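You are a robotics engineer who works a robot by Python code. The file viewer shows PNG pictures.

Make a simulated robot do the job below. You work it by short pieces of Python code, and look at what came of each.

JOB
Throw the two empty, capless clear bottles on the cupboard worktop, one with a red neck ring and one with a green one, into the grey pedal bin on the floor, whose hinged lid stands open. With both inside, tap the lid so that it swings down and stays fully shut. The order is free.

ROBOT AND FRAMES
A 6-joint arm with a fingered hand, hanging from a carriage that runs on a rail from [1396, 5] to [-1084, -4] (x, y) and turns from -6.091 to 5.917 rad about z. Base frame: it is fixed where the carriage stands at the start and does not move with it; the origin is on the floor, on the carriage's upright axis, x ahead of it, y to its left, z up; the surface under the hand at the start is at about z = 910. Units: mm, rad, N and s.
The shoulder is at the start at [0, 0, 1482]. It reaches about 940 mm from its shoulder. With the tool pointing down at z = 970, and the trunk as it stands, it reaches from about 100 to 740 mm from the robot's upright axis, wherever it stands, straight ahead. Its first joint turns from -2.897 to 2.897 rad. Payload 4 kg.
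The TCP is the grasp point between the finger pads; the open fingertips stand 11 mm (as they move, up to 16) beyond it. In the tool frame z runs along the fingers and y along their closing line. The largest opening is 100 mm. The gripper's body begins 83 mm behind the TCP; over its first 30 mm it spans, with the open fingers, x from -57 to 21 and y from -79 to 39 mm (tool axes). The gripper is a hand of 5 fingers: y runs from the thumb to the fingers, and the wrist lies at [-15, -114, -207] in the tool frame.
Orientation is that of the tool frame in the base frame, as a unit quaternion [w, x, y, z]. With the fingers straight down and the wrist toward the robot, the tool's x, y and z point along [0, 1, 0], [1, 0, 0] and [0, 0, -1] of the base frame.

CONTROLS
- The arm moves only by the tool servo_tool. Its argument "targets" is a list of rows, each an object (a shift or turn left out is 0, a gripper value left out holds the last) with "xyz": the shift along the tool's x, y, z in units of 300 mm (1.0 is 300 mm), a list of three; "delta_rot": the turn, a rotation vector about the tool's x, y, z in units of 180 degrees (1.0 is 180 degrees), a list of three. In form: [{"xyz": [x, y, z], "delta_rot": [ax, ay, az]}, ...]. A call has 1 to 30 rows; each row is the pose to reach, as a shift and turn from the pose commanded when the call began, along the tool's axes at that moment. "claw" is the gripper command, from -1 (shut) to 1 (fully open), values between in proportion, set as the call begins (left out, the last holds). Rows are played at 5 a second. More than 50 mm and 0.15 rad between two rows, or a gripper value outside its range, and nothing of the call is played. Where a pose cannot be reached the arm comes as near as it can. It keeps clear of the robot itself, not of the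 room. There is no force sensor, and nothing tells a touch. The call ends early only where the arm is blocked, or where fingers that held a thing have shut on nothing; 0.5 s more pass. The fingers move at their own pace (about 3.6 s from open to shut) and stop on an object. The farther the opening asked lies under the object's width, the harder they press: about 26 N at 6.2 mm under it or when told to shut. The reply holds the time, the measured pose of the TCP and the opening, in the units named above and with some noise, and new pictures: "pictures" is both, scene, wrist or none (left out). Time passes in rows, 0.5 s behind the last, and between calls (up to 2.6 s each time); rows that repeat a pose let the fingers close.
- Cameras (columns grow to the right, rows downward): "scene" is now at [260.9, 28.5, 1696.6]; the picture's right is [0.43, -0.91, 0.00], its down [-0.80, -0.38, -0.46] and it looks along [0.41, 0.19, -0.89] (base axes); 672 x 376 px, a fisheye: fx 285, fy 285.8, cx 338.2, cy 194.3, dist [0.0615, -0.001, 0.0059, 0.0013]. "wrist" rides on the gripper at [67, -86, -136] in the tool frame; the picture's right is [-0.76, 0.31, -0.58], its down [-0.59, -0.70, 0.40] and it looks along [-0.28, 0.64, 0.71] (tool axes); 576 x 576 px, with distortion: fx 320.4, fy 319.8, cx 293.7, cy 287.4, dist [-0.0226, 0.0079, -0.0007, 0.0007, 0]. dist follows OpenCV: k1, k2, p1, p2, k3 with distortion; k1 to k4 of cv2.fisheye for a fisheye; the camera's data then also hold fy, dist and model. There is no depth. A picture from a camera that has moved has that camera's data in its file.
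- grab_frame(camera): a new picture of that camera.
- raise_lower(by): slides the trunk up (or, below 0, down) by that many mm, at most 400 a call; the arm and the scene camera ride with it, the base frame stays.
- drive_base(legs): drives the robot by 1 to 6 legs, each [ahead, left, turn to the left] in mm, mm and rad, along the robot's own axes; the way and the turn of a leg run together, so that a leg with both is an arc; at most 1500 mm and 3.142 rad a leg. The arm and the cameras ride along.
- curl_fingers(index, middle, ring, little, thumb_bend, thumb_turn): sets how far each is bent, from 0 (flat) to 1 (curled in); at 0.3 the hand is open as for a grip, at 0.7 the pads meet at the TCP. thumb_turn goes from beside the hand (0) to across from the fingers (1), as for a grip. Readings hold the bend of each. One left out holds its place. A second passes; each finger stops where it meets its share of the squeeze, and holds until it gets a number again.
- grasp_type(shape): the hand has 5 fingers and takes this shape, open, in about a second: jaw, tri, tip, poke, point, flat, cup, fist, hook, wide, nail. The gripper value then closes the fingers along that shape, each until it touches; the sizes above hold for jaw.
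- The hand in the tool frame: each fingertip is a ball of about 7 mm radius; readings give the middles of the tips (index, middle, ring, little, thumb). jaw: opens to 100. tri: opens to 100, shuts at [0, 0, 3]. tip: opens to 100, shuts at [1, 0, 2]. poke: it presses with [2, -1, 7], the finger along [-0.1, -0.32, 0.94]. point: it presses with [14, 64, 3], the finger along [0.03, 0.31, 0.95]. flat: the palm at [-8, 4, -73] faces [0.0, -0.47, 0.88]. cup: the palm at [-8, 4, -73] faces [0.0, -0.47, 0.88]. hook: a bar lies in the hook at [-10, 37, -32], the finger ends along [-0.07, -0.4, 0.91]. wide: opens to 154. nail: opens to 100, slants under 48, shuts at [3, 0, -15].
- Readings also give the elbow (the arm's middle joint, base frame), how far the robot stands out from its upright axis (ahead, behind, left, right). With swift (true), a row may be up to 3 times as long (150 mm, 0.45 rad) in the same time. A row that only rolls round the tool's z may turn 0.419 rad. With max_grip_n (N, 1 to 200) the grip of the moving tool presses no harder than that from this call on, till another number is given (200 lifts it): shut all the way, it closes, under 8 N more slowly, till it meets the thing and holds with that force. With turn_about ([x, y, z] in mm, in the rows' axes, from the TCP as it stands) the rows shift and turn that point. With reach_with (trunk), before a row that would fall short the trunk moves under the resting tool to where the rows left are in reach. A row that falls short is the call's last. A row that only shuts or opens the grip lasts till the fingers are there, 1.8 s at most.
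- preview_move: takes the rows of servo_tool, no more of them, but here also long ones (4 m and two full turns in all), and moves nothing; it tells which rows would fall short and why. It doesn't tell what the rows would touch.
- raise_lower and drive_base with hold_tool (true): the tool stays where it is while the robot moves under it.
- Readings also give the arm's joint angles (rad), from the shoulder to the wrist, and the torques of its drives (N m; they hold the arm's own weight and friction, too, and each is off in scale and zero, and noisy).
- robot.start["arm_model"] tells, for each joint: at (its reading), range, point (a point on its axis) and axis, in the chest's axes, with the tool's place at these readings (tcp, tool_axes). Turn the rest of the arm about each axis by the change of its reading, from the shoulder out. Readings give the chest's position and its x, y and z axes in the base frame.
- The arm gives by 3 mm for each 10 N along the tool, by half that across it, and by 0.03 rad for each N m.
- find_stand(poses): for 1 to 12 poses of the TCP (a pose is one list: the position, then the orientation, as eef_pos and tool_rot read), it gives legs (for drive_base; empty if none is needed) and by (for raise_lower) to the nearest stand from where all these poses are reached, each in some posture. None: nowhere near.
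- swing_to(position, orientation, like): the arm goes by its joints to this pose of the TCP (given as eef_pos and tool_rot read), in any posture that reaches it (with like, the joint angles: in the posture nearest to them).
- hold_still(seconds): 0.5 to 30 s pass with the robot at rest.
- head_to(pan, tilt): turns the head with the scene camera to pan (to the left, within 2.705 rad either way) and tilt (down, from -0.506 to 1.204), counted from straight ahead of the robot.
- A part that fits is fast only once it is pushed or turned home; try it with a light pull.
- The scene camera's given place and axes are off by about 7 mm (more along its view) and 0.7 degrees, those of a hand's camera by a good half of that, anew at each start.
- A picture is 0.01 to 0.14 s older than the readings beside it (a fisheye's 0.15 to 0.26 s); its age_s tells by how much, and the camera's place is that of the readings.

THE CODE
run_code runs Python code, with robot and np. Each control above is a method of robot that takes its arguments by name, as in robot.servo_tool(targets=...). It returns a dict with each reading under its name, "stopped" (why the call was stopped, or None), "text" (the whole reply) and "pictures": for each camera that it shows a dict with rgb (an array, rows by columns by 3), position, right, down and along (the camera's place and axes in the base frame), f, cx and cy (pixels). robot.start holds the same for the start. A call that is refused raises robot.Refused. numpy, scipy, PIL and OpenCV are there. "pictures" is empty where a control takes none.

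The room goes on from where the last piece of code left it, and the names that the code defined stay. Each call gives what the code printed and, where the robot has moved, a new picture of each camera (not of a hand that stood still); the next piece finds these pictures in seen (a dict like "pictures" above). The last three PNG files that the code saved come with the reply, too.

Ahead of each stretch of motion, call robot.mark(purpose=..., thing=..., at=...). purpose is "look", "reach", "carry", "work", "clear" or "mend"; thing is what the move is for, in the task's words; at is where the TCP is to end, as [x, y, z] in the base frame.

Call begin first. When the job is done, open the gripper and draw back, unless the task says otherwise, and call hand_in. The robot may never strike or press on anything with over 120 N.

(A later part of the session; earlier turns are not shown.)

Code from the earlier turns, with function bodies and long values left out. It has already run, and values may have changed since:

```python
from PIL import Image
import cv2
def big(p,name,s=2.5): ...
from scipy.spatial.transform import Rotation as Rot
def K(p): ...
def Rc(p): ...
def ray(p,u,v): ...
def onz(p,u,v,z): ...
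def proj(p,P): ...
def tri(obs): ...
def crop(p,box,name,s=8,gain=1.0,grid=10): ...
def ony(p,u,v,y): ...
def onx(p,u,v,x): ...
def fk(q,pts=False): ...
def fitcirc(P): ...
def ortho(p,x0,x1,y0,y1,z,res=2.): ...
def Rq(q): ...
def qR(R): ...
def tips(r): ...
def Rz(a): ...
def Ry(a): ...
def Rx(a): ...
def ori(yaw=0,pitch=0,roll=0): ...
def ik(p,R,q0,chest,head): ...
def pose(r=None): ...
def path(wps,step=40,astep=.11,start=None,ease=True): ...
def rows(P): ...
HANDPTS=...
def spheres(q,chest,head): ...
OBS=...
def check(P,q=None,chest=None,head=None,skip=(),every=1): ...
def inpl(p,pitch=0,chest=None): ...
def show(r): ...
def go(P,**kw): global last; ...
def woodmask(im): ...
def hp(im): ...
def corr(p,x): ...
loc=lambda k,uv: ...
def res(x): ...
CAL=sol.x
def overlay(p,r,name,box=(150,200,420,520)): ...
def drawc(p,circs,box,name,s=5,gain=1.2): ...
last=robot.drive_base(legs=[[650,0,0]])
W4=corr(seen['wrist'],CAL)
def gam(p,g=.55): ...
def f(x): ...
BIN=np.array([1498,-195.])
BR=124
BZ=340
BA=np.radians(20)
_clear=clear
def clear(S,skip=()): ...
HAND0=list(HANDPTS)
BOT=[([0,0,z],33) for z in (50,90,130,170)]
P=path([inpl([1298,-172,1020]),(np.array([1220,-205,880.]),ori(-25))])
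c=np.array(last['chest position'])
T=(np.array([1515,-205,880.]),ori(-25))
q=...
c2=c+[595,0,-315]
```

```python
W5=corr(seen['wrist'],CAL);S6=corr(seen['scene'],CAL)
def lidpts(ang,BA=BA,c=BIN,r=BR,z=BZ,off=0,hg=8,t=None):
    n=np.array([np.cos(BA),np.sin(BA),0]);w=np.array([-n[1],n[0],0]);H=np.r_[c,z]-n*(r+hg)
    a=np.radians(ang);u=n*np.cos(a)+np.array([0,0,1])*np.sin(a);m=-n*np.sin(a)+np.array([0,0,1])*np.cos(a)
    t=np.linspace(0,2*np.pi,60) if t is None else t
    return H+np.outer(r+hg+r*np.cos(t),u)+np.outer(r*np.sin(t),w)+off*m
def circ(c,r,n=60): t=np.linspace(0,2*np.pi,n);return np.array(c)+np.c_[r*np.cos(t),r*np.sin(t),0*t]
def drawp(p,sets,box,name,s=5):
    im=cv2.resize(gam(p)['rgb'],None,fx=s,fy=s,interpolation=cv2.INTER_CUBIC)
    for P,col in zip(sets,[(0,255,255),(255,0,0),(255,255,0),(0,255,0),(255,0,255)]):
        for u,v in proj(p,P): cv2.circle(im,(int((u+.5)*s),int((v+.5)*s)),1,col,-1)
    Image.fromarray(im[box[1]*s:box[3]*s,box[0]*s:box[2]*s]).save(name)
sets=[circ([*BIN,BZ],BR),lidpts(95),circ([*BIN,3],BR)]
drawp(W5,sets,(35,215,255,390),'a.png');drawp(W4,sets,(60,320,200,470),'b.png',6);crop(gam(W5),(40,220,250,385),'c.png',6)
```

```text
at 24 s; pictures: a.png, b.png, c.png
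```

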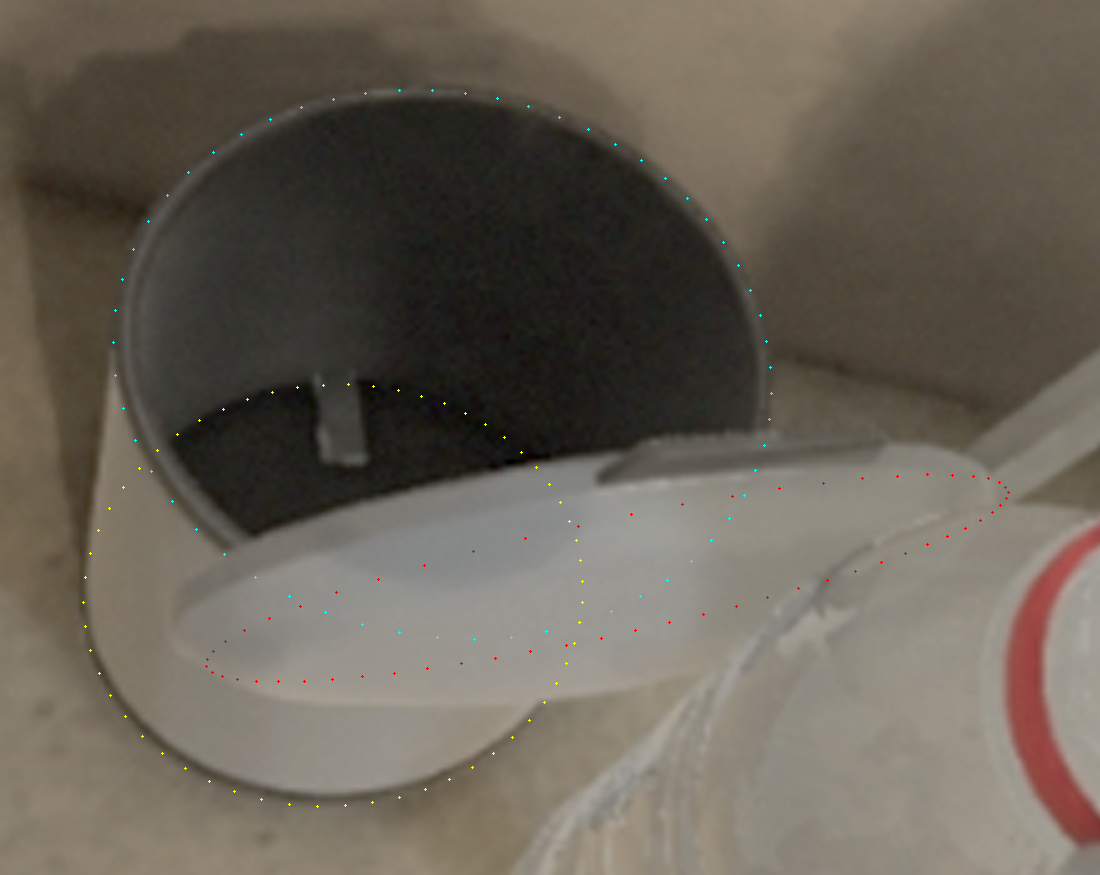

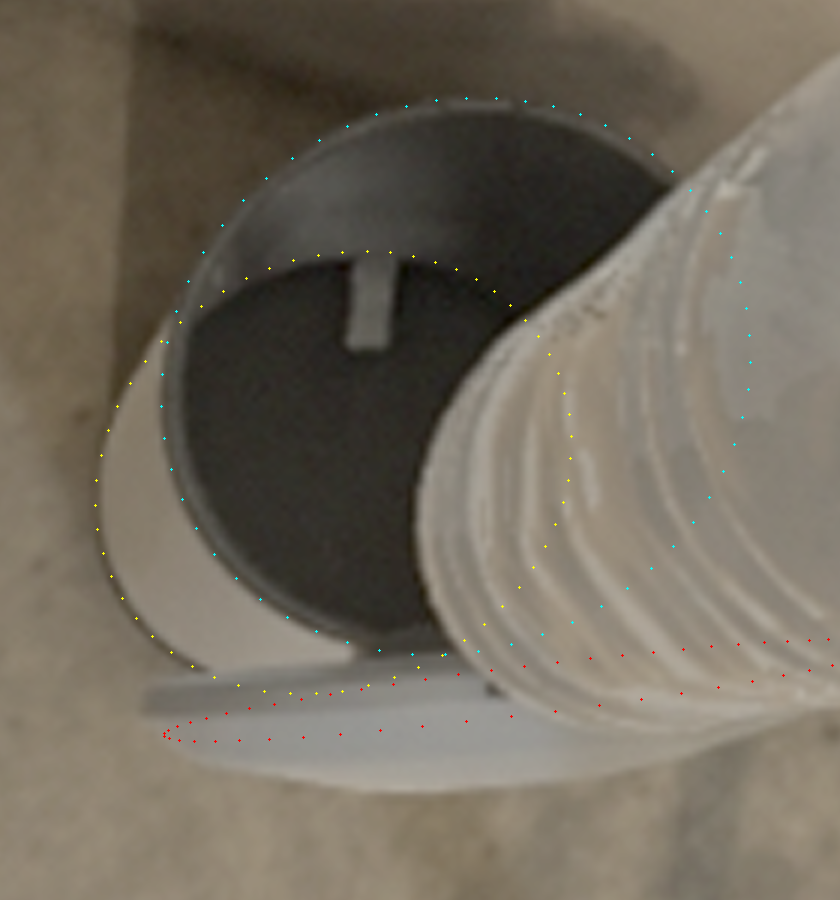

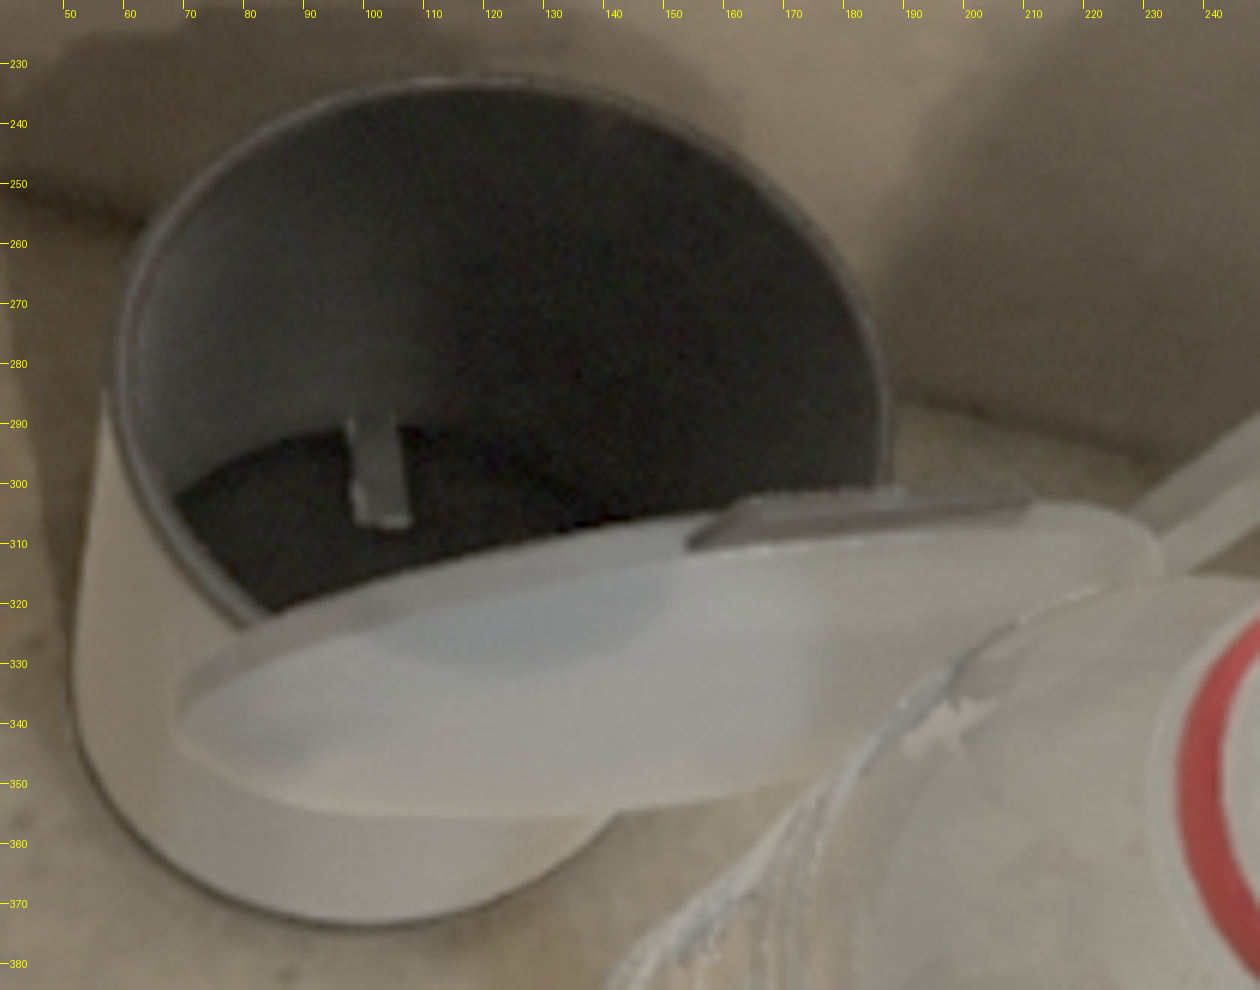

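```python
tab=tri([(W4,141.5,435),(W5,154,310.5)]);print(tab, onx(W5,164,303,tab[0][0]))
if tab[0][2]<620:
    robot.mark(purpose="carry",thing="clear bottle with the red neck ring",at=[1512,-205,490])
    last=robot.drive_base(legs=[[292,0,0]]);show(last)
    if not last['stopped']:
        last=robot.drive_base(legs=[[285,0,0]],hold_tool=True);show(last)
```

```text
(array([1344.839, -200.265,  597.228]), [0.7, 0.7]) [1344.839 -203.937  626.843]
stopped
 None
 clock=26.0
 eef_pos=[1513.8, -204.9, 880.3]
 tool_rot=[0.001, 0.843, 0.538, -0.002]
 grip_width=21.8
 bend=[0.61, 0.63, 1.0, 1.0, 0.58, 1.0]
 fingertips=[[9.0, 17.5, 4.1], [-8.8, 15.1, 4.0], [-23.0, -18.8, -55.1], [-32.2, -17.1, -62.0], [0.4, -23.9, 3.1]]
 joint angles=[0.344, 0.372, 0.0, 1.126, 0.089, -0.852, 0.003]
 robot x, y, heading=[941.7, 1.9, 0.003]
 chest position=[941.0, 3.5, 1481.6]
 elbow=[1101.2, -54.4, 1149.4]
 stands out=[618.0, 94.0, 94.0, 274.0]
stopped
 None
 clock=32.2
 eef_pos=[1511.2, -207.2, 882.6]
 tool_rot=[0.002, 0.844, 0.536, -0.001]
 grip_width=22.0
 bend=[0.61, 0.63, 1.0, 1.0, 0.57, 1.0]
 fingertips=[[9.0, 17.5, 4.1], [-8.8, 15.1, 4.0], [-23.0, -18.8, -55.1], [-32.2, -17.1, -62.0], [0.4, -23.9, 3.1]]
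 joint angles=[0.929, -0.298, 0.0, 1.901, -0.508, -0.953, 0.017]
 robot x, y, heading=[1227.9, 5.5, -0.006]
 chest position=[1225.8, 5.1, 1481.4]
 elbow=[1179.9, 64.4, 1114.9]
 stands out=[333.0, 113.0, 129.0, 275.0]
at 32 s; pictures: scene, wrist
```

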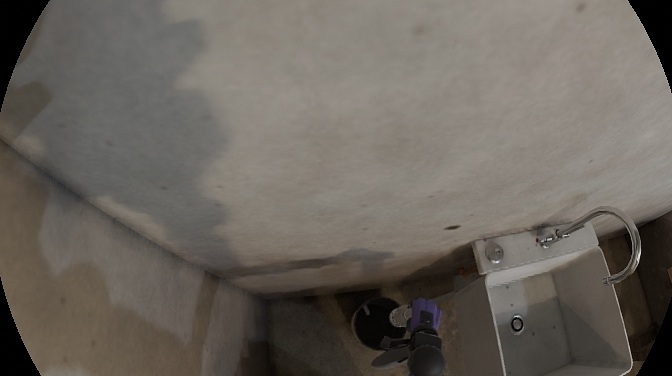

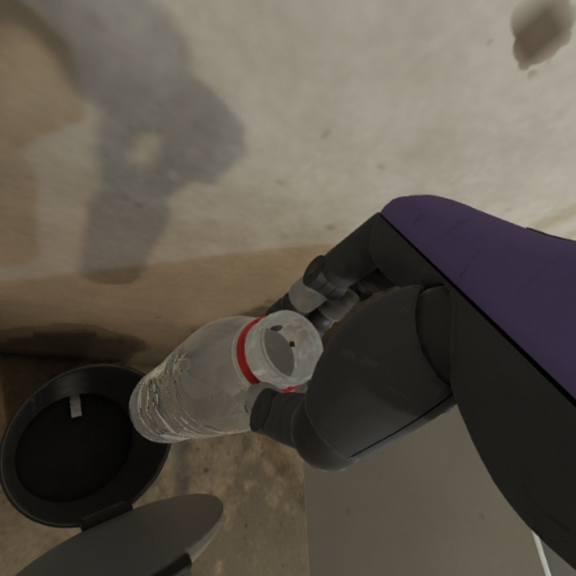

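```python
W6=corr(seen['wrist'],CAL);S7=corr(seen['scene'],CAL)
p,R=pose()
drawp(W6,[circ([*BIN,BZ],BR),lidpts(93),circ(p+R@[2,4,195],32),circ(p+R@[2,-2,-11],17),circ([*p[:2],BZ],32)],(0,290,340,576),'a.png',3)
q=np.array(last['joint angles']);c=np.array(last['chest position'])
for dz in (0,100,200,315): print('down',dz,clear(spheres(q,c+[0,0,-dz],-0.006)))
```

```text
down 0 {}
down 100 {'counter': (111, 'up'), 'lid': (99, 'h18')}
down 200 {'counter': (75, 'up'), 'lid': (99, 'h18')}
down 315 {'counter': (75, 'up'), 'lid': (80, 'h4'), 'bin': (83, 'h18')}
at 32 s; pictures: a.png
```

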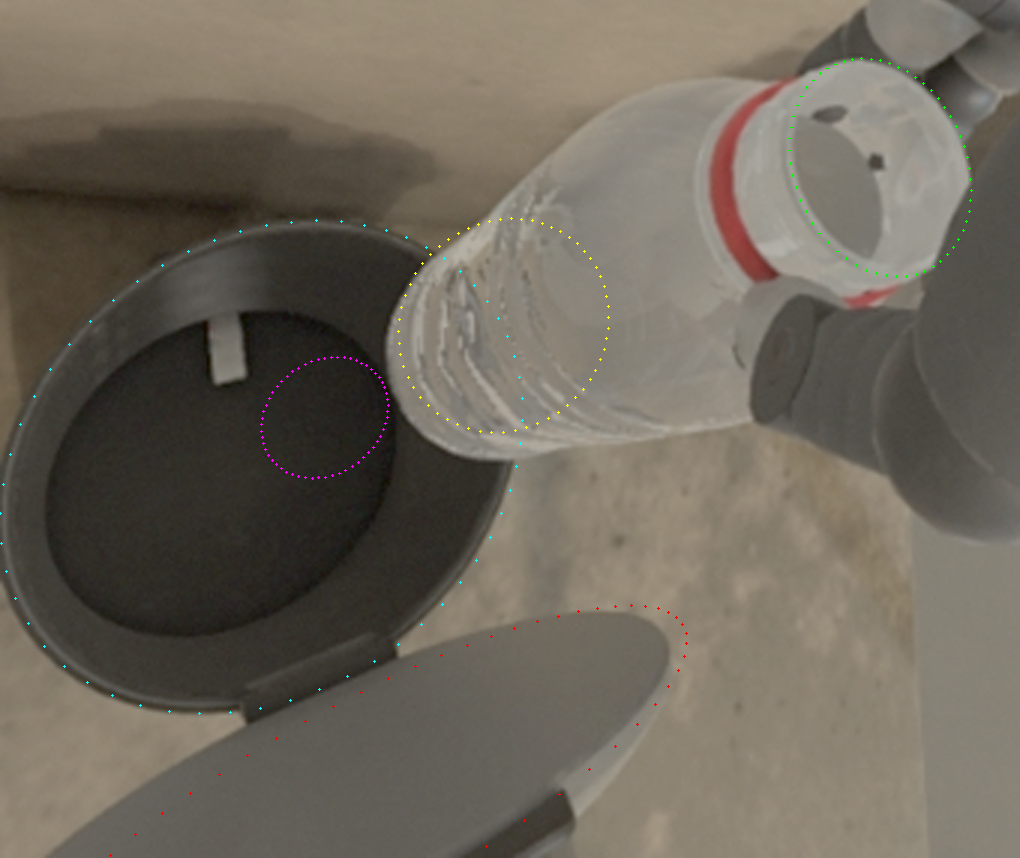

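```python
tgt=(np.array([1520,-218,465.]),ori(-42))
check([tgt],q,c+[0,0,-315])
robot.mark(purpose="carry",thing="clear bottle with the red neck ring",at=[1520,-218,465])
last=robot.raise_lower(by=-315);show(last)
P=path([tgt]);check(P)
pv=robot.preview_move(targets=rows(P))['text'];print(pv)
if pv.startswith('every') and not last['stopped']:
    go(P,pictures='wrist');W7=corr(last['pictures']['wrist'],CAL)
    Image.fromarray(gam(W7)['rgb']).save('a.png')
    if not last['stopped']:
        robot.mark(purpose="clear",thing="clear bottle with the red neck ring",at=[1520,-218,465])
        last=robot.servo_tool(targets=[dict(xyz=[0,0,0])],claw=0.45);show(last)
```

```text
0 [1520. -218.  465.] [ 0.64 -0.24  1.53  0.06 -0.65  0.03] err 0.0 {'counter': (78, 'up'), 'lid': (56, 'h14'), 'bin': (55, 'h18')}
stopped
 None
 clock=36.4
 eef_pos=[1512.4, -206.8, 566.9]
 tool_rot=[0.002, 0.844, 0.536, -0.001]
 grip_width=22.0
 bend=[0.61, 0.63, 1.0, 1.0, 0.57, 1.0]
 fingertips=[[9.0, 17.5, 4.1], [-8.8, 15.1, 4.0], [-23.0, -18.8, -55.1], [-32.2, -17.1, -62.0], [0.4, -23.9, 3.1]]
 joint angles=[0.93, -0.298, 0.0, 1.901, -0.51, -0.953, 0.017]
 robot x, y, heading=[1227.9, 5.5, -0.006]
 chest position=[1224.9, 3.9, 1167.4]
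 elbow=[1181.5, 61.2, 800.0]
 stands out=[333.0, 113.0, 130.0, 275.0]
0 [1514. -209.  548.] [ 0.86 -0.3   1.84 -0.36 -0.9  -0.02] err 0.0 {'counter': (70, 'up'), 'lid': (80, 'h12'), 'bin': (72, 'h18')}
1 [1516. -213.  514.] [ 0.76 -0.29  1.73 -0.15 -0.79 -0.03] err 0.0 {'counter': (67, 'up'), 'lid': (64, 'h12'), 'bin': (61, 'h18')}
2 [1519. -216.  480.] [ 0.67 -0.26  1.6   0.01 -0.69  0.  ] err 0.0 {'counter': (72, 'up'), 'lid': (58, 'h12'), 'bin': (57, 'h18')}
3 [1520. -218.  465.] [ 0.64 -0.24  1.53  0.07 -0.65  0.03] err 0.0 {'counter': (77, 'up'), 'lid': (56, 'h14'), 'bin': (55, 'h18')}
every row is in reach
fingertips at the last pose, as now bent (base frame): [[1538.0, -223.0, 461.0], [1525.0, -234.0, 461.0], [1490.0, -222.0, 520.0], [1485.0, -230.0, 527.0], [1501.0, -202.0, 462.0]]
stopped
 None
 clock=37.7
 eef_pos=[1518.3, -217.3, 465.6]
 tool_rot=[-0.001, 0.913, 0.407, -0.001]
 grip_width=22.0
 bend=[0.61, 0.63, 1.0, 1.0, 0.57, 1.0]
 fingertips=[[9.0, 17.5, 4.1], [-8.8, 15.1, 4.0], [-23.0, -18.8, -55.1], [-32.2, -17.1, -62.0], [0.4, -23.9, 3.1]]
 joint angles=[0.644, -0.241, 0.0, 1.534, 0.065, -0.651, 0.024]
 robot x, y, heading=[1227.9, 5.5, -0.006]
 chest position=[1224.9, 3.9, 1167.5]
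 elbow=[1186.3, 36.2, 797.4]
 stands out=[336.0, 119.0, 106.0, 282.0]
stopped
 None
 clock=39.4
 eef_pos=[1518.7, -216.9, 466.0]
 tool_rot=[-0.001, 0.913, 0.407, -0.002]
 grip_width=73.6
 bend=[0.41, 0.41, 0.94, 0.96, 0.4, 0.99]
 fingertips=[[9.0, 43.2, 3.0], [-7.8, 43.7, 2.9], [-23.3, -16.5, -41.8], [-32.7, -15.9, -48.9], [0.3, -44.8, 2.4]]
 joint angles=[0.642, -0.241, 0.0, 1.536, 0.066, -0.653, 0.026]
 robot x, y, heading=[1227.9, 5.5, -0.006]
 chest position=[1224.9, 3.9, 1167.4]
 elbow=[1186.3, 36.2, 797.4]
 stands out=[346.0, 119.0, 106.0, 282.0]
at 39 s; pictures: scene, wrist, a.png
```

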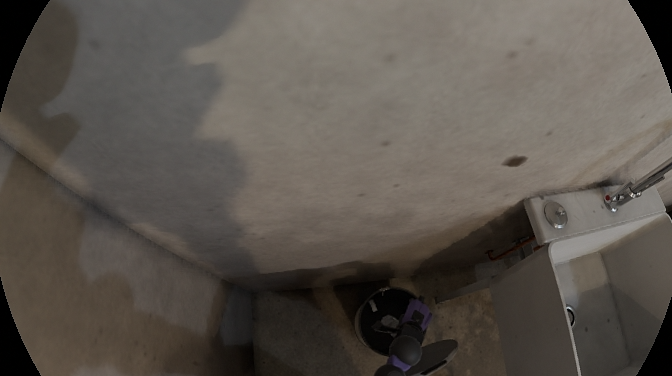

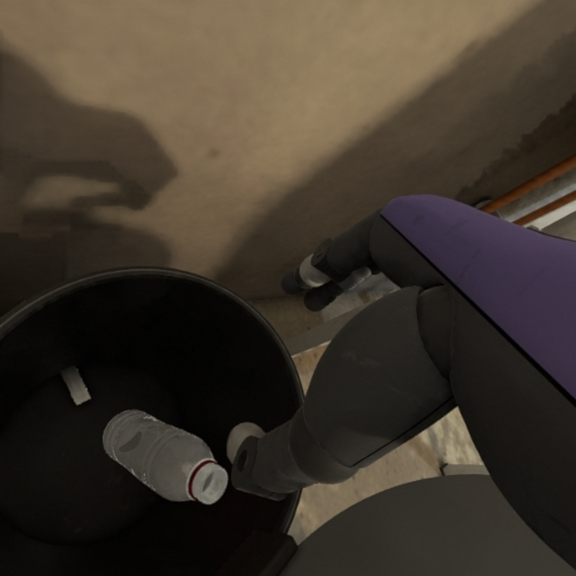

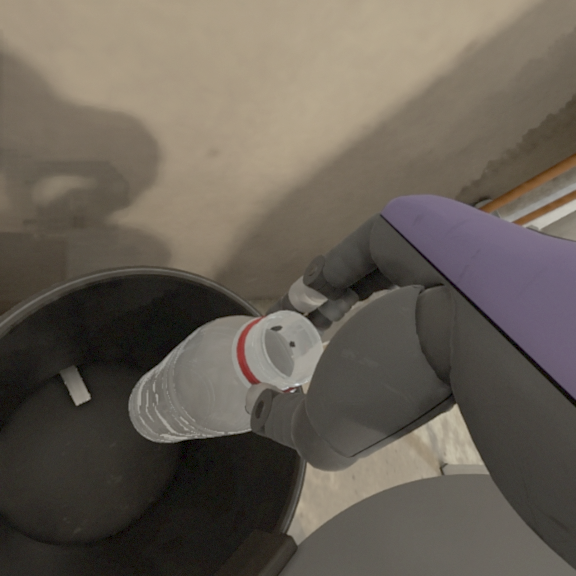

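```python
W8=corr(seen['wrist'],CAL);S8=corr(seen['scene'],CAL)
print('red in bin',onz(W8,210,483,210),onz(W8,128,434,30))
HANDPTS[:]=HAND0
q=np.array(last['joint angles']);c=np.array(last['chest position']);c2=c+[0,0,398]
p,R=pose();st=(p+[0,0,398],R)
for dz in (50,100,200,300,398): print('up',dz,clear(spheres(q,c+[0,0,dz],-0.006)))
P=path([inpl([1545,-60,1020],3,c2),inpl([1550,103,1172],8,c2)],start=st)
q=check(P,q,c2)
for dx in range(0,590,49): print('drive',dx,clear(spheres(q,c2-[dx,0,0],-0.006)))
c3=c2-[588,2,0]
q=check([inpl([961,100,z],pt,c3) for z,pt in ((1150,4),(1130,1),(1110,0),(1130,0),(1150,0))],q,c3,skip=('green',))
```

```text
red in bin [1424.302 -263.777  210.   ] [1497.689 -225.298   30.   ]
up 50 {'counter': (76, 'up'), 'lid': (69, 'h12')}
up 100 {'counter': (76, 'up'), 'lid': (91, 'h11')}
up 200 {'counter': (102, 'up'), 'lid': (111, 'h4')}
up 300 {}
up 398 {}
0 [1522. -203.  878.] [ 0.6  -0.27  1.61  0.06 -0.69  0.02] err 0.0 {}
1 [1528. -177.  905.] [ 0.55 -0.32  1.73  0.04 -0.75  0.01] err 0.0 {'endwall': (112, 'h0')}
2 [1533. -151.  931.] [ 0.48 -0.36  1.83  0.03 -0.81  0.  ] err 0.0 {'endwall': (105, 'h0'), 'green': (113, 'up')}
3 [1538. -125.  957.] [ 0.42 -0.4   1.93  0.02 -0.87  0.  ] err 0.0 {'endwall': (98, 'h0'), 'green': (103, 'up')}
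4 [1542.  -98.  983.] [ 0.34 -0.42  2.03  0.01 -0.92 -0.  ] err 0.0 {'endwall': (93, 'h0'), 'green': (95, 'up')}
5 [1544.  -72. 1008.] [ 0.27 -0.44  2.12  0.   -0.98 -0.  ] err 0.0 {'endwall': (90, 'h0'), 'green': (90, 'up')}
6 [1546.  -45. 1034.] [ 0.2  -0.46  2.2  -0.01 -1.03  0.  ] err 0.0 {'endwall': (88, 'h0'), 'green': (88, 'up')}
7 [1547.  -18. 1060.] [ 0.12 -0.47  2.28 -0.02 -1.09  0.01] err 0.0 {'endwall': (86, 'h0'), 'green': (88, 'up')}
8 [1548.    9. 1085.] [ 0.04 -0.46  2.35 -0.03 -1.15  0.02] err 0.0 {'endwall': (85, 'h2'), 'green': (92, 'up')}
9 [1549.   36. 1110.] [-0.04 -0.45  2.41 -0.04 -1.21  0.03] err 0.0 {'endwall': (81, 'h2'), 'green': (99, 'up')}
10 [1550.   63. 1136.] [ 0.02 -0.41  2.47 -0.41 -1.28  0.28] err 0.0 {'endwall': (79, 'h2'), 'green': (103, 'up')}
11 [1550.   91. 1161.] [-0.22 -0.38  2.51  0.01 -1.36 -0.  ] err 0.0 {'endwall': (77, 'h2')}
12 [1550.  103. 1172.] [-0.26 -0.35  2.53  0.   -1.4  -0.  ] err 0.0 {'endwall': (77, 'h2')}
drive 0 {'endwall': (77, 'h2')}
drive 49 {'green': (94, 'up')}
drive 98 {'green': (70, 'up')}
drive 147 {'green': (63, 'up')}
drive 196 {'green': (63, 'up')}
drive 245 {'green': (69, 'up')}
drive 294 {'green': (87, 'fore')}
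drive 343 {'green': (101, 'fore')}
drive 392 {'green': (103, 'h4')}
drive 441 {'green': (58, 'h4')}
drive 490 {'green': (27, 'h4')}
drive 539 {'green': (25, 'h4')}
drive 588 {'green': (31, 'h4')}
0 [ 961.  100. 1150.] [-0.26 -0.33  2.48  0.   -1.43 -0.  ] err 0.0 {}
1 [ 961.  100. 1130.] [-0.26 -0.32  2.42  0.   -1.44 -0.  ] err 0.0 {}
2 [ 961.  100. 1110.] [-0.26 -0.33  2.37  0.   -1.39 -0.  ] err 0.0 {}
3 [ 961.  100. 1130.] [-0.26 -0.31  2.42  0.   -1.47 -0.  ] err 0.0 {}
4 [ 961.  100. 1150.] [-0.26 -0.28  2.46  0.   -1.54 -0.  ] err 0.0 {}
at 39 s; pictures: none, as the robot has not moved
```

```python
robot.mark(purpose="clear",thing="grey pedal bin",at=[1519,-217,864])
last=robot.raise_lower(by=398);show(last)
P=path([inpl([1562,-60,1020],3),inpl([1578,102,1170],8)]);check(P,every=3)
pv=robot.preview_move(targets=rows(P))['text'];print(pv)
if pv.startswith('every') and not last['stopped']:
    robot.mark(purpose="reach",thing="clear bottle with the green neck ring",at=[961,100,1110])
    go(P)
    if not last['stopped'] and last['eef_pos'][2]>1162:
        last=robot.drive_base(legs=[[963-last['eef_pos'][0],0,0]]);show(last)
```

```text
stopped
 None
 clock=44.7
 eef_pos=[1517.7, -217.2, 861.5]
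 tool_rot=[-0.001, 0.913, 0.407, -0.002]
 grip_width=73.6
 bend=[0.41, 0.41, 0.94, 0.96, 0.4, 0.99]
 fingertips=[[9.0, 43.2, 3.0], [-7.8, 43.7, 2.9], [-23.3, -16.5, -41.8], [-32.7, -15.9, -48.9], [0.3, -44.8, 2.4]]
 joint angles=[0.642, -0.239, 0.0, 1.532, 0.066, -0.651, 0.026]
 robot x, y, heading=[1227.9, 5.5, -0.006]
 chest position=[1226.0, 5.2, 1563.0]
 elbow=[1184.0, 36.6, 1192.2]
 stands out=[346.0, 119.0, 105.0, 282.0]
0 [1523. -203.  876.] [ 0.61 -0.27  1.61  0.05 -0.69  0.02] err 0.0 {'endwall': (119, 'h0')}
3 [1548. -127.  955.] [ 0.41 -0.37  1.92  0.02 -0.88  0.  ] err 0.0 {'endwall': (88, 'h0'), 'green': (109, 'up')}
6 [1564.  -48. 1032.] [ 0.2  -0.41  2.17 -0.   -1.05  0.  ] err 0.0 {'endwall': (70, 'h0'), 'green': (97, 'up')}
9 [1574.   34. 1108.] [-0.03 -0.37  2.36 -0.03 -1.24  0.02] err 0.0 {'endwall': (57, 'h2'), 'green': (112, 'up')}
12 [1578.  102. 1170.] [-0.23 -0.27  2.48  0.   -1.42 -0.  ] err 0.0 {'endwall': (49, 'h2')}
every row is in reach
fingertips at the last pose, as now bent (base frame): [[1619.0, 120.0, 1174.0], [1623.0, 104.0, 1174.0], [1563.0, 75.0, 1209.0], [1564.0, 65.0, 1217.0], [1537.0, 92.0, 1162.0]]
stopped
 None
 clock=48.0
 eef_pos=[1578.3, 101.2, 1170.3]
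 tool_rot=[0.045, 0.619, 0.782, 0.055]
 grip_width=73.6
 bend=[0.41, 0.41, 0.94, 0.96, 0.4, 0.99]
 fingertips=[[9.0, 43.2, 3.0], [-7.8, 43.7, 2.9], [-23.3, -16.5, -41.8], [-32.7, -15.9, -48.9], [0.5, -43.5, 1.8]]
 joint angles=[-0.232, -0.272, 0.0, 2.473, 0.002, -1.415, -0.005]
 robot x, y, heading=[1227.9, 5.5, -0.006]
 chest position=[1226.0, 5.2, 1562.8]
 elbow=[1162.0, -9.9, 1197.2]
 stands out=[417.0, 141.0, 153.0, 94.0]
stopped
 None
 clock=51.5
 eef_pos=[952.7, 98.4, 1171.6]
 tool_rot=[0.044, 0.622, 0.78, 0.054]
 grip_width=73.6
 bend=[0.41, 0.41, 0.94, 0.96, 0.4, 0.99]
 fingertips=[[9.0, 43.2, 3.0], [-7.8, 43.7, 2.9], [-23.3, -16.5, -41.8], [-32.7, -15.9, -48.9], [0.5, -43.5, 1.8]]
 joint angles=[-0.232, -0.272, 0.0, 2.473, 0.003, -1.415, -0.005]
 robot x, y, heading=[601.7, 5.2, -0.007]
 chest position=[598.4, 2.2, 1563.4]
 elbow=[537.7, -10.1, 1197.3]
 stands out=[418.0, 141.0, 153.0, 94.0]
at 52 s; pictures: scene, wrist
```

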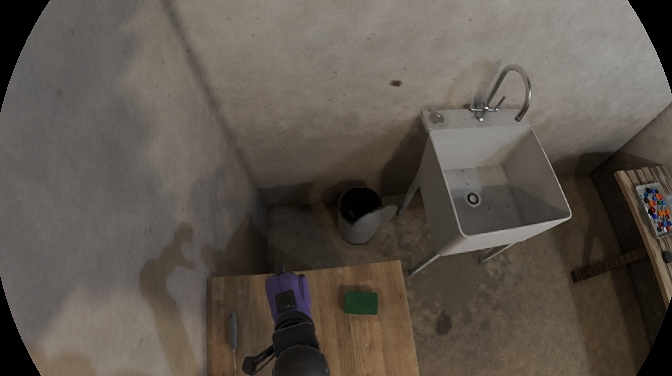

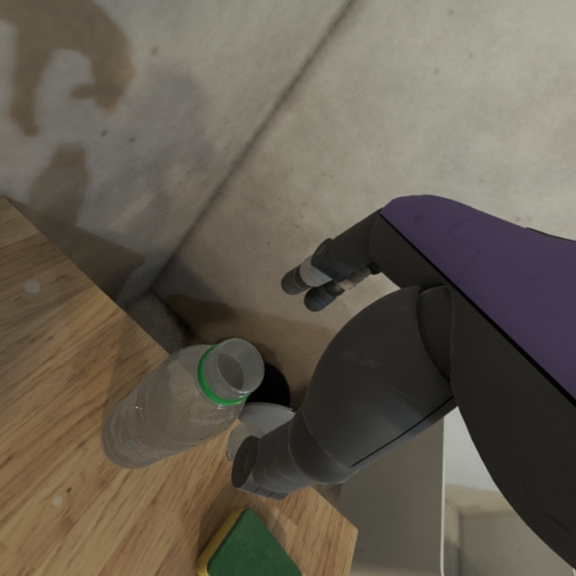

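```python
W9=corr(seen['wrist'],CAL);S9=corr(seen['scene'],CAL)
drawc(W9,[([962,100,1122],17),([962,100,1106.5],19.3),([962,100,915],32)],(90,320,290,490),'a.png',6)
print(onz(W9,240.5,365.5,1122))
```

```text
[ 964.291   98.319 1122.   ]
at 52 s; pictures: a.png
```

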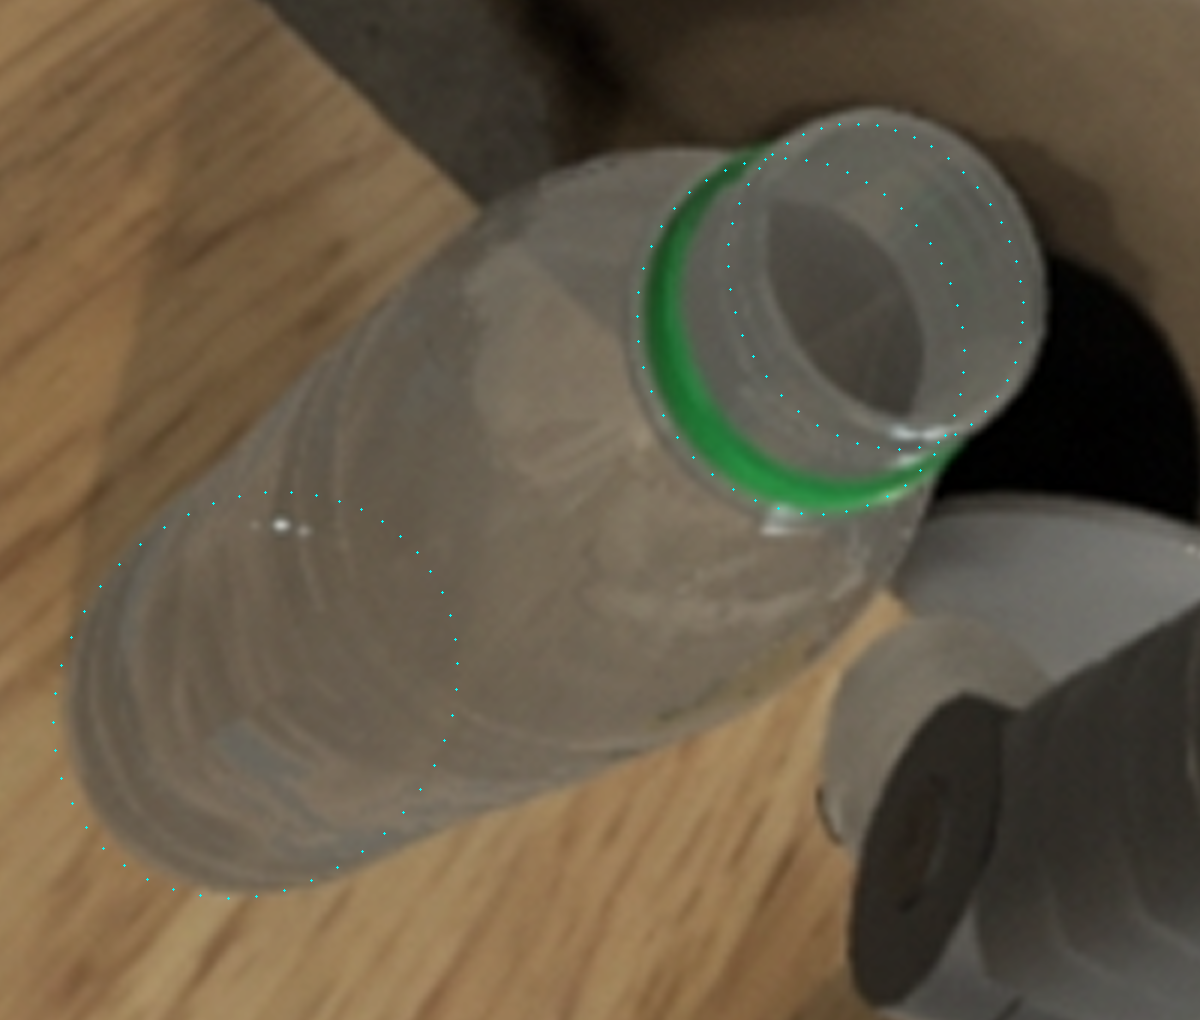

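```python
robot.mark(purpose="reach",thing="clear bottle with the green neck ring",at=[965,99.5,1112])
P=[inpl([959,99,1154],4),inpl([964,99.5,1128],1),inpl([965,99.5,1112],0)]
check(P,skip=('green',))
go(P,claw=0.15)
if not last['stopped'] and np.linalg.norm(np.array(last['eef_pos'])-[965,99.5,1112])<4:
    last=robot.servo_tool(targets=[dict(xyz=[0,0,0])],claw=-1,max_grip_n=10);show(last)
```

```text
0 [ 959.   99. 1154.] [-0.23 -0.22  2.41  0.   -1.47 -0.  ] err 0.0 {}
1 [ 964.  100. 1128.] [-0.23 -0.2   2.33  0.   -1.46 -0.  ] err 0.0 {}
2 [ 965.  100. 1112.] [-0.23 -0.21  2.29  0.   -1.43 -0.  ] err 0.0 {}
stopped
 None
 clock=52.6
 eef_pos=[966.1, 98.0, 1111.9]
 tool_rot=[0.003, 0.624, 0.781, 0.001]
 grip_width=56.1
 bend=[0.49, 0.49, 0.94, 0.96, 0.46, 1.0]
 fingertips=[[7.5, 32.8, 4.3], [-8.8, 34.2, 3.0], [-22.6, -16.5, -42.2], [-33.2, -16.0, -50.8], [-0.1, -35.3, 2.9]]
 joint angles=[-0.244, -0.215, 0.0, 2.285, 0.066, -1.421, -0.058]
 robot x, y, heading=[601.3, 5.2, -0.007]
 chest position=[598.0, 2.2, 1563.4]
 elbow=[559.7, -6.6, 1194.1]
 stands out=[431.0, 118.0, 159.0, 94.0]
stopped
 None
 clock=54.7
 eef_pos=[966.2, 98.0, 1111.9]
 tool_rot=[0.003, 0.624, 0.781, 0.001]
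 grip_width=25.4
 bend=[0.59, 0.63, 0.97, 0.99, 0.57, 1.0]
 fingertips=[[9.1, 19.9, 4.0], [-9.1, 16.4, 3.9], [-23.2, -18.4, -45.8], [-31.8, -18.0, -53.6], [1.4, -23.4, 3.5]]
 joint angles=[-0.246, -0.216, 0.0, 2.285, 0.075, -1.419, -0.065]
 robot x, y, heading=[601.4, 5.2, -0.007]
 chest position=[598.1, 2.2, 1563.4]
 elbow=[559.7, -6.6, 1194.1]
 stands out=[419.0, 119.0, 159.0, 94.0]
at 55 s; pictures: scene, wrist
```

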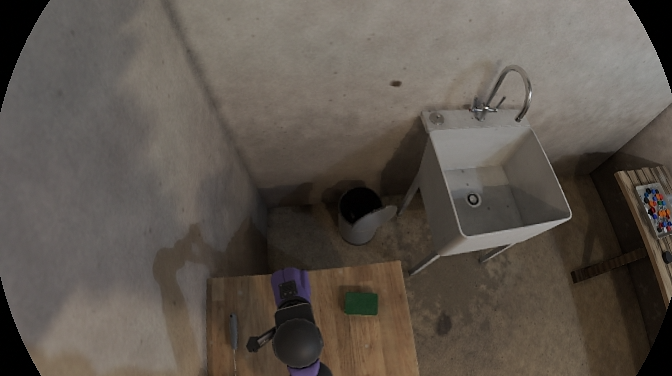

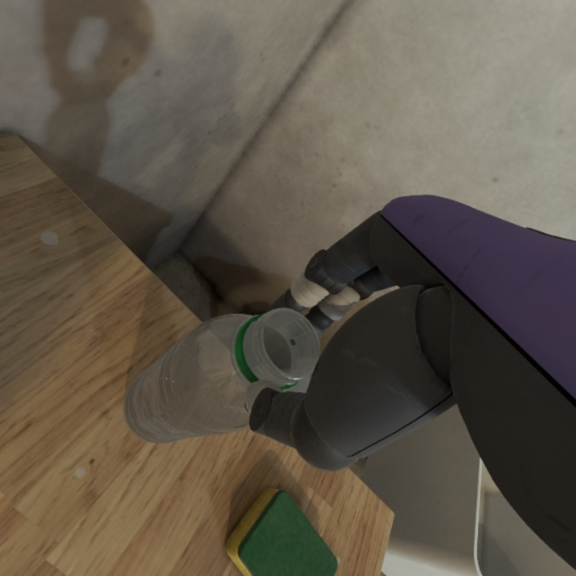

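```python
HANDPTS[:]=HAND0+BOT;OBS.pop('green')
robot.mark(purpose="carry",thing="clear bottle with the green neck ring",at=[1508,-157,467])
P=[inpl([966,98,1124],0),inpl([966,98,1140],2),inpl([966,98,1150],3)]
q=check(P)
c=np.array(last['chest position']);c2=c+[625,3,0]
print(clear(spheres(q,c2,-0.006)))
P2=path([inpl([1555,-25,1020],1,c2),(np.array([1508,-157,865.]),ori(-38))],start=(P[-1][0]+[625,3,0],P[-1][1]))
q=check(P2,q,c2,every=2)
for dz in (100,200,300,398): print('down',dz,clear(spheres(q,c2+[0,0,-dz],-0.006)))
go(P)
if not last['stopped'] and last['grip_width']>18:
    last=robot.drive_base(legs=[[622,0,0]]);show(last)
    P=path([inpl([1555,-25,1020],1),(np.array([1508,-157,865.]),ori(-38))])
    pv=robot.preview_move(targets=rows(P))['text'];print(pv)
    if pv.startswith('every') and not last['stopped'] and last['grip_width']>18: go(P)
```

```text
0 [ 966.   98. 1124.] [-0.22 -0.19  2.31  0.   -1.47 -0.  ] err 0.0 {'counter': (8, 'h18'), 'sponge': (90, 'h18')}
1 [ 966.   98. 1140.] [-0.22 -0.19  2.35  0.   -1.48 -0.  ] err 0.0 {'counter': (25, 'h18'), 'sponge': (93, 'h18')}
2 [ 966.   98. 1150.] [-0.22 -0.19  2.38  0.   -1.49 -0.  ] err 0.0 {'counter': (35, 'h18'), 'sponge': (96, 'h18')}
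{'endwall': (36, 'h2')}
0 [1587.   86. 1135.] [-0.18 -0.23  2.36 -0.03 -1.44  0.02] err 0.0 {'endwall': (41, 'h2')}
2 [1572.   31. 1080.] [-0.03 -0.35  2.28 -0.01 -1.26  0.01] err 0.0 {'endwall': (59, 'h2')}
4 [1556.  -21. 1024.] [ 0.12 -0.41  2.16 -0.   -1.08  0.  ] err 0.0 {'endwall': (77, 'h0')}
6 [1539.  -72.  967.] [ 0.25 -0.43  2.    0.06 -0.92 -0.  ] err 0.0 {'endwall': (95, 'h0')}
8 [1521. -122.  908.] [ 0.36 -0.39  1.8   0.12 -0.75  0.03] err 0.0 {'endwall': (116, 'h0')}
10 [1508. -157.  865.] [ 0.44 -0.34  1.63  0.16 -0.64  0.07] err 0.0 {}
down 100 {'lid': (113, 'h18')}
down 200 {'counter': (71, 'up'), 'lid': (113, 'h18')}
down 300 {'counter': (35, 'up'), 'sponge': (112, 'up'), 'lid': (102, 'h11'), 'bin': (64, 'h18')}
down 398 {'counter': (35, 'up'), 'lid': (68, 'h12'), 'bin': (47, 'h17')}
stopped
 None
 clock=55.8
 eef_pos=[963.8, 97.6, 1150.1]
 tool_rot=[0.013, 0.627, 0.779, 0.02]
 grip_width=26.3
 bend=[0.61, 0.64, 1.0, 1.0, 0.58, 1.0]
 fingertips=[[8.7, 20.1, 4.1], [-9.3, 15.5, 4.1], [-22.7, -20.5, -54.8], [-33.1, -17.1, -61.0], [1.4, -23.6, 2.5]]
 joint angles=[-0.227, -0.199, 0.0, 2.382, 0.007, -1.491, -0.003]
 robot x, y, heading=[601.4, 5.2, -0.007]
 chest position=[598.1, 2.2, 1563.4]
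 elbow=[566.1, -6.6, 1192.9]
 stands out=[417.0, 114.0, 157.0, 94.0]
stopped
 None
 clock=59.3
 eef_pos=[1590.5, 95.0, 1150.4]
 tool_rot=[0.014, 0.632, 0.774, 0.019]
 grip_width=24.3
 bend=[0.6, 0.64, 1.0, 1.0, 0.57, 1.0]
 fingertips=[[9.8, 19.9, 5.0], [-9.3, 15.5, 4.1], [-22.7, -18.5, -55.0], [-32.5, -16.7, -63.2], [-0.6, -23.1, 3.0]]
 joint angles=[-0.227, -0.197, 0.0, 2.382, 0.007, -1.492, -0.003]
 robot x, y, heading=[1225.1, 2.5, -0.02]
 chest position=[1225.0, 3.6, 1564.3]
 elbow=[1189.7, -3.7, 1192.4]
 stands out=[417.0, 114.0, 157.0, 94.0]
every row is in reach
fingertips at the last pose, as now bent (base frame): [[1530.0, -162.0, 861.0], [1514.0, -174.0, 861.0], [1479.0, -163.0, 920.0], [1475.0, -171.0, 928.0], [1490.0, -143.0, 862.0]]
stopped
 None
 clock=62.1
 eef_pos=[1507.4, -155.7, 863.9]
 tool_rot=[0.0, 0.899, 0.438, 0.0]
 grip_width=24.3
 bend=[0.6, 0.64, 1.0, 1.0, 0.57, 1.0]
 fingertips=[[9.8, 19.9, 5.0], [-9.3, 15.5, 4.1], [-22.7, -18.5, -55.0], [-32.5, -16.7, -63.2], [-0.6, -23.1, 3.0]]
 joint angles=[0.426, -0.349, 0.0, 1.625, 0.161, -0.635, 0.077]
 robot x, y, heading=[1225.4, 2.5, -0.02]
 chest position=[1225.3, 3.6, 1564.3]
 elbow=[1139.9, 44.5, 1203.3]
 stands out=[328.0, 160.0, 106.0, 217.0]
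at 62 s; pictures: scene, wrist
```

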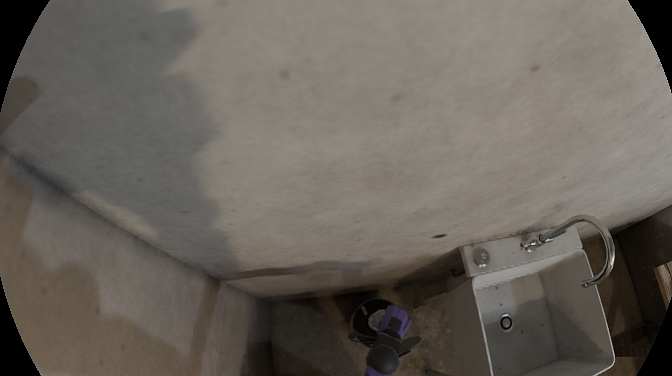

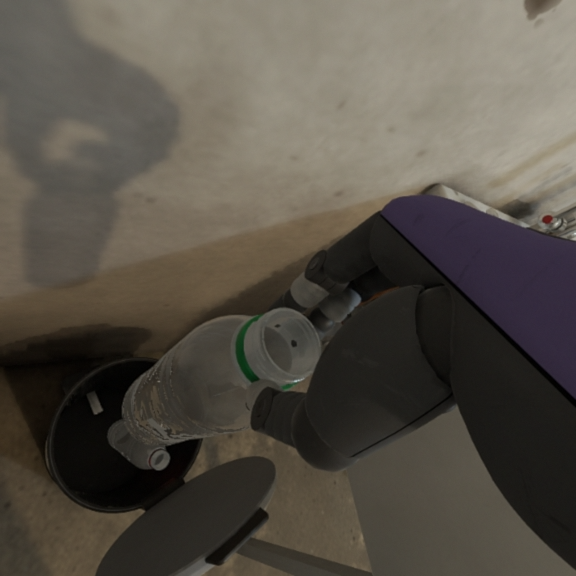

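```python
W10=corr(seen['wrist'],CAL)
_sph=spheres
def spheres(q,chest,head):
    S=_sph(q,chest,head);H=Rz(head);P=fk(q,True)[2];d=H@P[2]/np.linalg.norm(P[2])
    return S+[(chest+d*L,56,'upb') for L in (200,270,340)]
p,R=pose()
drawp(W10,[circ([*BIN,BZ],BR),lidpts(93),circ(p+R@[6,0,195],32),circ([*p[:2],25],32),circ([*p[:2],BZ],32)],(20,320,320,576),'a.png',3)
print('tab',tri([(W10,207,563),(W5,154,310.5),(W4,141.5,435)]),tri([(W10,267,518),(W6,191,566)]))
q=np.array(last['joint angles']);c=np.array(last['chest position']);hd=-0.02
for dz in (100,205): print('down',dz,clear(spheres(q,c+[0,0,-dz],hd)))
c2=c+[0,0,-205]
P=path([(np.array([1508,-160,505.]),ori(-40))],start=(p+[0,0,-205],R));q=check(P,q,c2)
n=np.array([np.cos(BA),np.sin(BA),0]);w=np.array([-n[1],n[0],0]);HG=np.r_[BIN,BZ]-n*(BR+8)
def L(s,z,tilt,yaw=-70): return np.r_[(HG+n*s)[:2],z],Rot.from_rotvec(-w*np.radians(tilt)).as_matrix()@ori(yaw)
PL=path([(np.array([1480,-195,620.]),ori(-52)),L(20,672,6,-66),L(-65,665,12),L(-85,572,15)],start=P[-1])
HANDPTS[:]=HAND0;q=check(PL,q,c2)
PT_=path([L(55,572,15),L(70,640,10)],start=PL[-1]);q=check(PT_,q,c2)
HANDPTS[:]=HAND0+BOT
```

```text
tab (array([1344.762, -199.776,  596.872]), [1.1, 0.2, 1.2]) (array([1362.346, -269.161,  609.353]), [1.5, 1.5])
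down 100 {'lid': (114, 'h18')}
down 205 {'counter': (69, 'up'), 'lid': (114, 'h16')}
0 [1507. -156.  638.] [ 0.42 -0.33  1.53  0.16 -0.57  0.09] err 0.0 {'counter': (73, 'up'), 'lid': (113, 'h16'), 'bin': (117, 'h18')}
1 [1508. -157.  599.] [ 0.43 -0.27  1.36  0.15 -0.45  0.12] err 0.0 {'counter': (86, 'up'), 'lid': (105, 'h4'), 'bin': (87, 'h18')}
2 [1508. -158.  561.] [ 0.43 -0.19  1.15  0.15 -0.32  0.15] err 0.0 {'counter': (105, 'upb'), 'lid': (100, 'h11'), 'bin': (63, 'h18')}
3 [1508. -160.  522.] [ 0.43 -0.09  0.87  0.15 -0.16  0.18] err 0.0 {'lid': (86, 'h11'), 'bin': (51, 'h18')}
4 [1508. -160.  505.] [ 0.43 -0.02  0.71  0.15 -0.06  0.19] err 0.0 {'lid': (79, 'h12'), 'bin': (50, 'h18')}
0 [1507. -165.  529.] [ 0.42 -0.1   0.92  0.18 -0.19  0.2 ] err 0.0 {'lid': (85, 'h11')}
1 [1500. -175.  567.] [ 0.43 -0.2   1.17  0.22 -0.36  0.2 ] err 0.0 {'counter': (104, 'upb'), 'lid': (93, 'h11')}
2 [1490. -186.  600.] [ 0.45 -0.26  1.35  0.26 -0.47  0.19] err 0.0 {'counter': (88, 'up'), 'lid': (86, 'h4')}
3 [1476. -198.  626.] [ 0.49 -0.31  1.48  0.29 -0.55  0.19] err 0.0 {'counter': (78, 'up'), 'lid': (79, 'h4')}
4 [1450. -211.  650.] [ 0.6  -0.38  1.61  0.26 -0.59  0.2 ] err 0.0 {'counter': (71, 'up'), 'lid': (70, 'h4')}
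5 [1415. -225.  668.] [ 0.82 -0.44  1.7   0.13 -0.61  0.18] err 0.0 {'counter': (76, 'up'), 'lid': (65, 'h4')}
6 [1380. -238.  672.] [ 1.16 -0.46  1.72 -0.13 -0.6   0.14] err 0.0 {'counter': (102, 'up'), 'lid': (62, 'h4')}
7 [1338. -253.  669.] [ 1.62 -0.44  1.69 -0.48 -0.63  0.04] err 0.0 {'counter': (118, 'fore'), 'lid': (60, 'h4')}
8 [1312. -263.  664.] [ 1.87 -0.39  1.62 -0.7  -0.66 -0.01] err 0.0 {'counter': (88, 'fore'), 'lid': (63, 'h4')}
9 [1301. -267.  641.] [ 1.96 -0.34  1.5  -0.74 -0.63 -0.07] err 0.0 {'counter': (75, 'fore'), 'lid': (52, 'h4')}
10 [1295. -269.  596.] [ 1.99 -0.25  1.25 -0.71 -0.52 -0.18] err 0.0 {'counter': (68, 'fore'), 'lid': (37, 'h0')}
11 [1294. -269.  572.] [ 1.99 -0.2   1.11 -0.69 -0.45 -0.24] err 0.0 {'counter': (66, 'fore'), 'lid': (37, 'h0')}
0 [1321. -260.  572.] [ 1.85 -0.24  1.15 -0.61 -0.4  -0.16] err 0.0 {'counter': (89, 'fore'), 'lid': (8, 'h0')}
1 [1363. -244.  572.] [ 1.56 -0.28  1.2  -0.45 -0.32  0.01] err 0.0 {'lid': (-12, 'h4')}
2 [1397. -232.  572.] [ 1.28 -0.29  1.21 -0.28 -0.26  0.18] err 0.0 {'counter': (119, 'up'), 'lid': (-10, 'h2')}
3 [1419. -224.  572.] [ 1.06 -0.29  1.22 -0.13 -0.24  0.31] err 0.0 {'counter': (106, 'up'), 'lid': (-10, 'h3')}
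4 [1431. -219.  580.] [ 0.89 -0.3   1.27  0.   -0.28  0.39] err 0.0 {'counter': (96, 'up'), 'lid': (-3, 'h3')}
5 [1439. -217.  619.] [ 0.74 -0.36  1.47  0.15 -0.44  0.42] err 0.0 {'counter': (80, 'up'), 'lid': (30, 'h2')}
6 [1440. -216.  640.] [ 0.69 -0.39  1.56  0.2  -0.52  0.41] err 0.0 {'counter': (74, 'up'), 'lid': (45, 'h2')}
at 62 s; pictures: a.png
```

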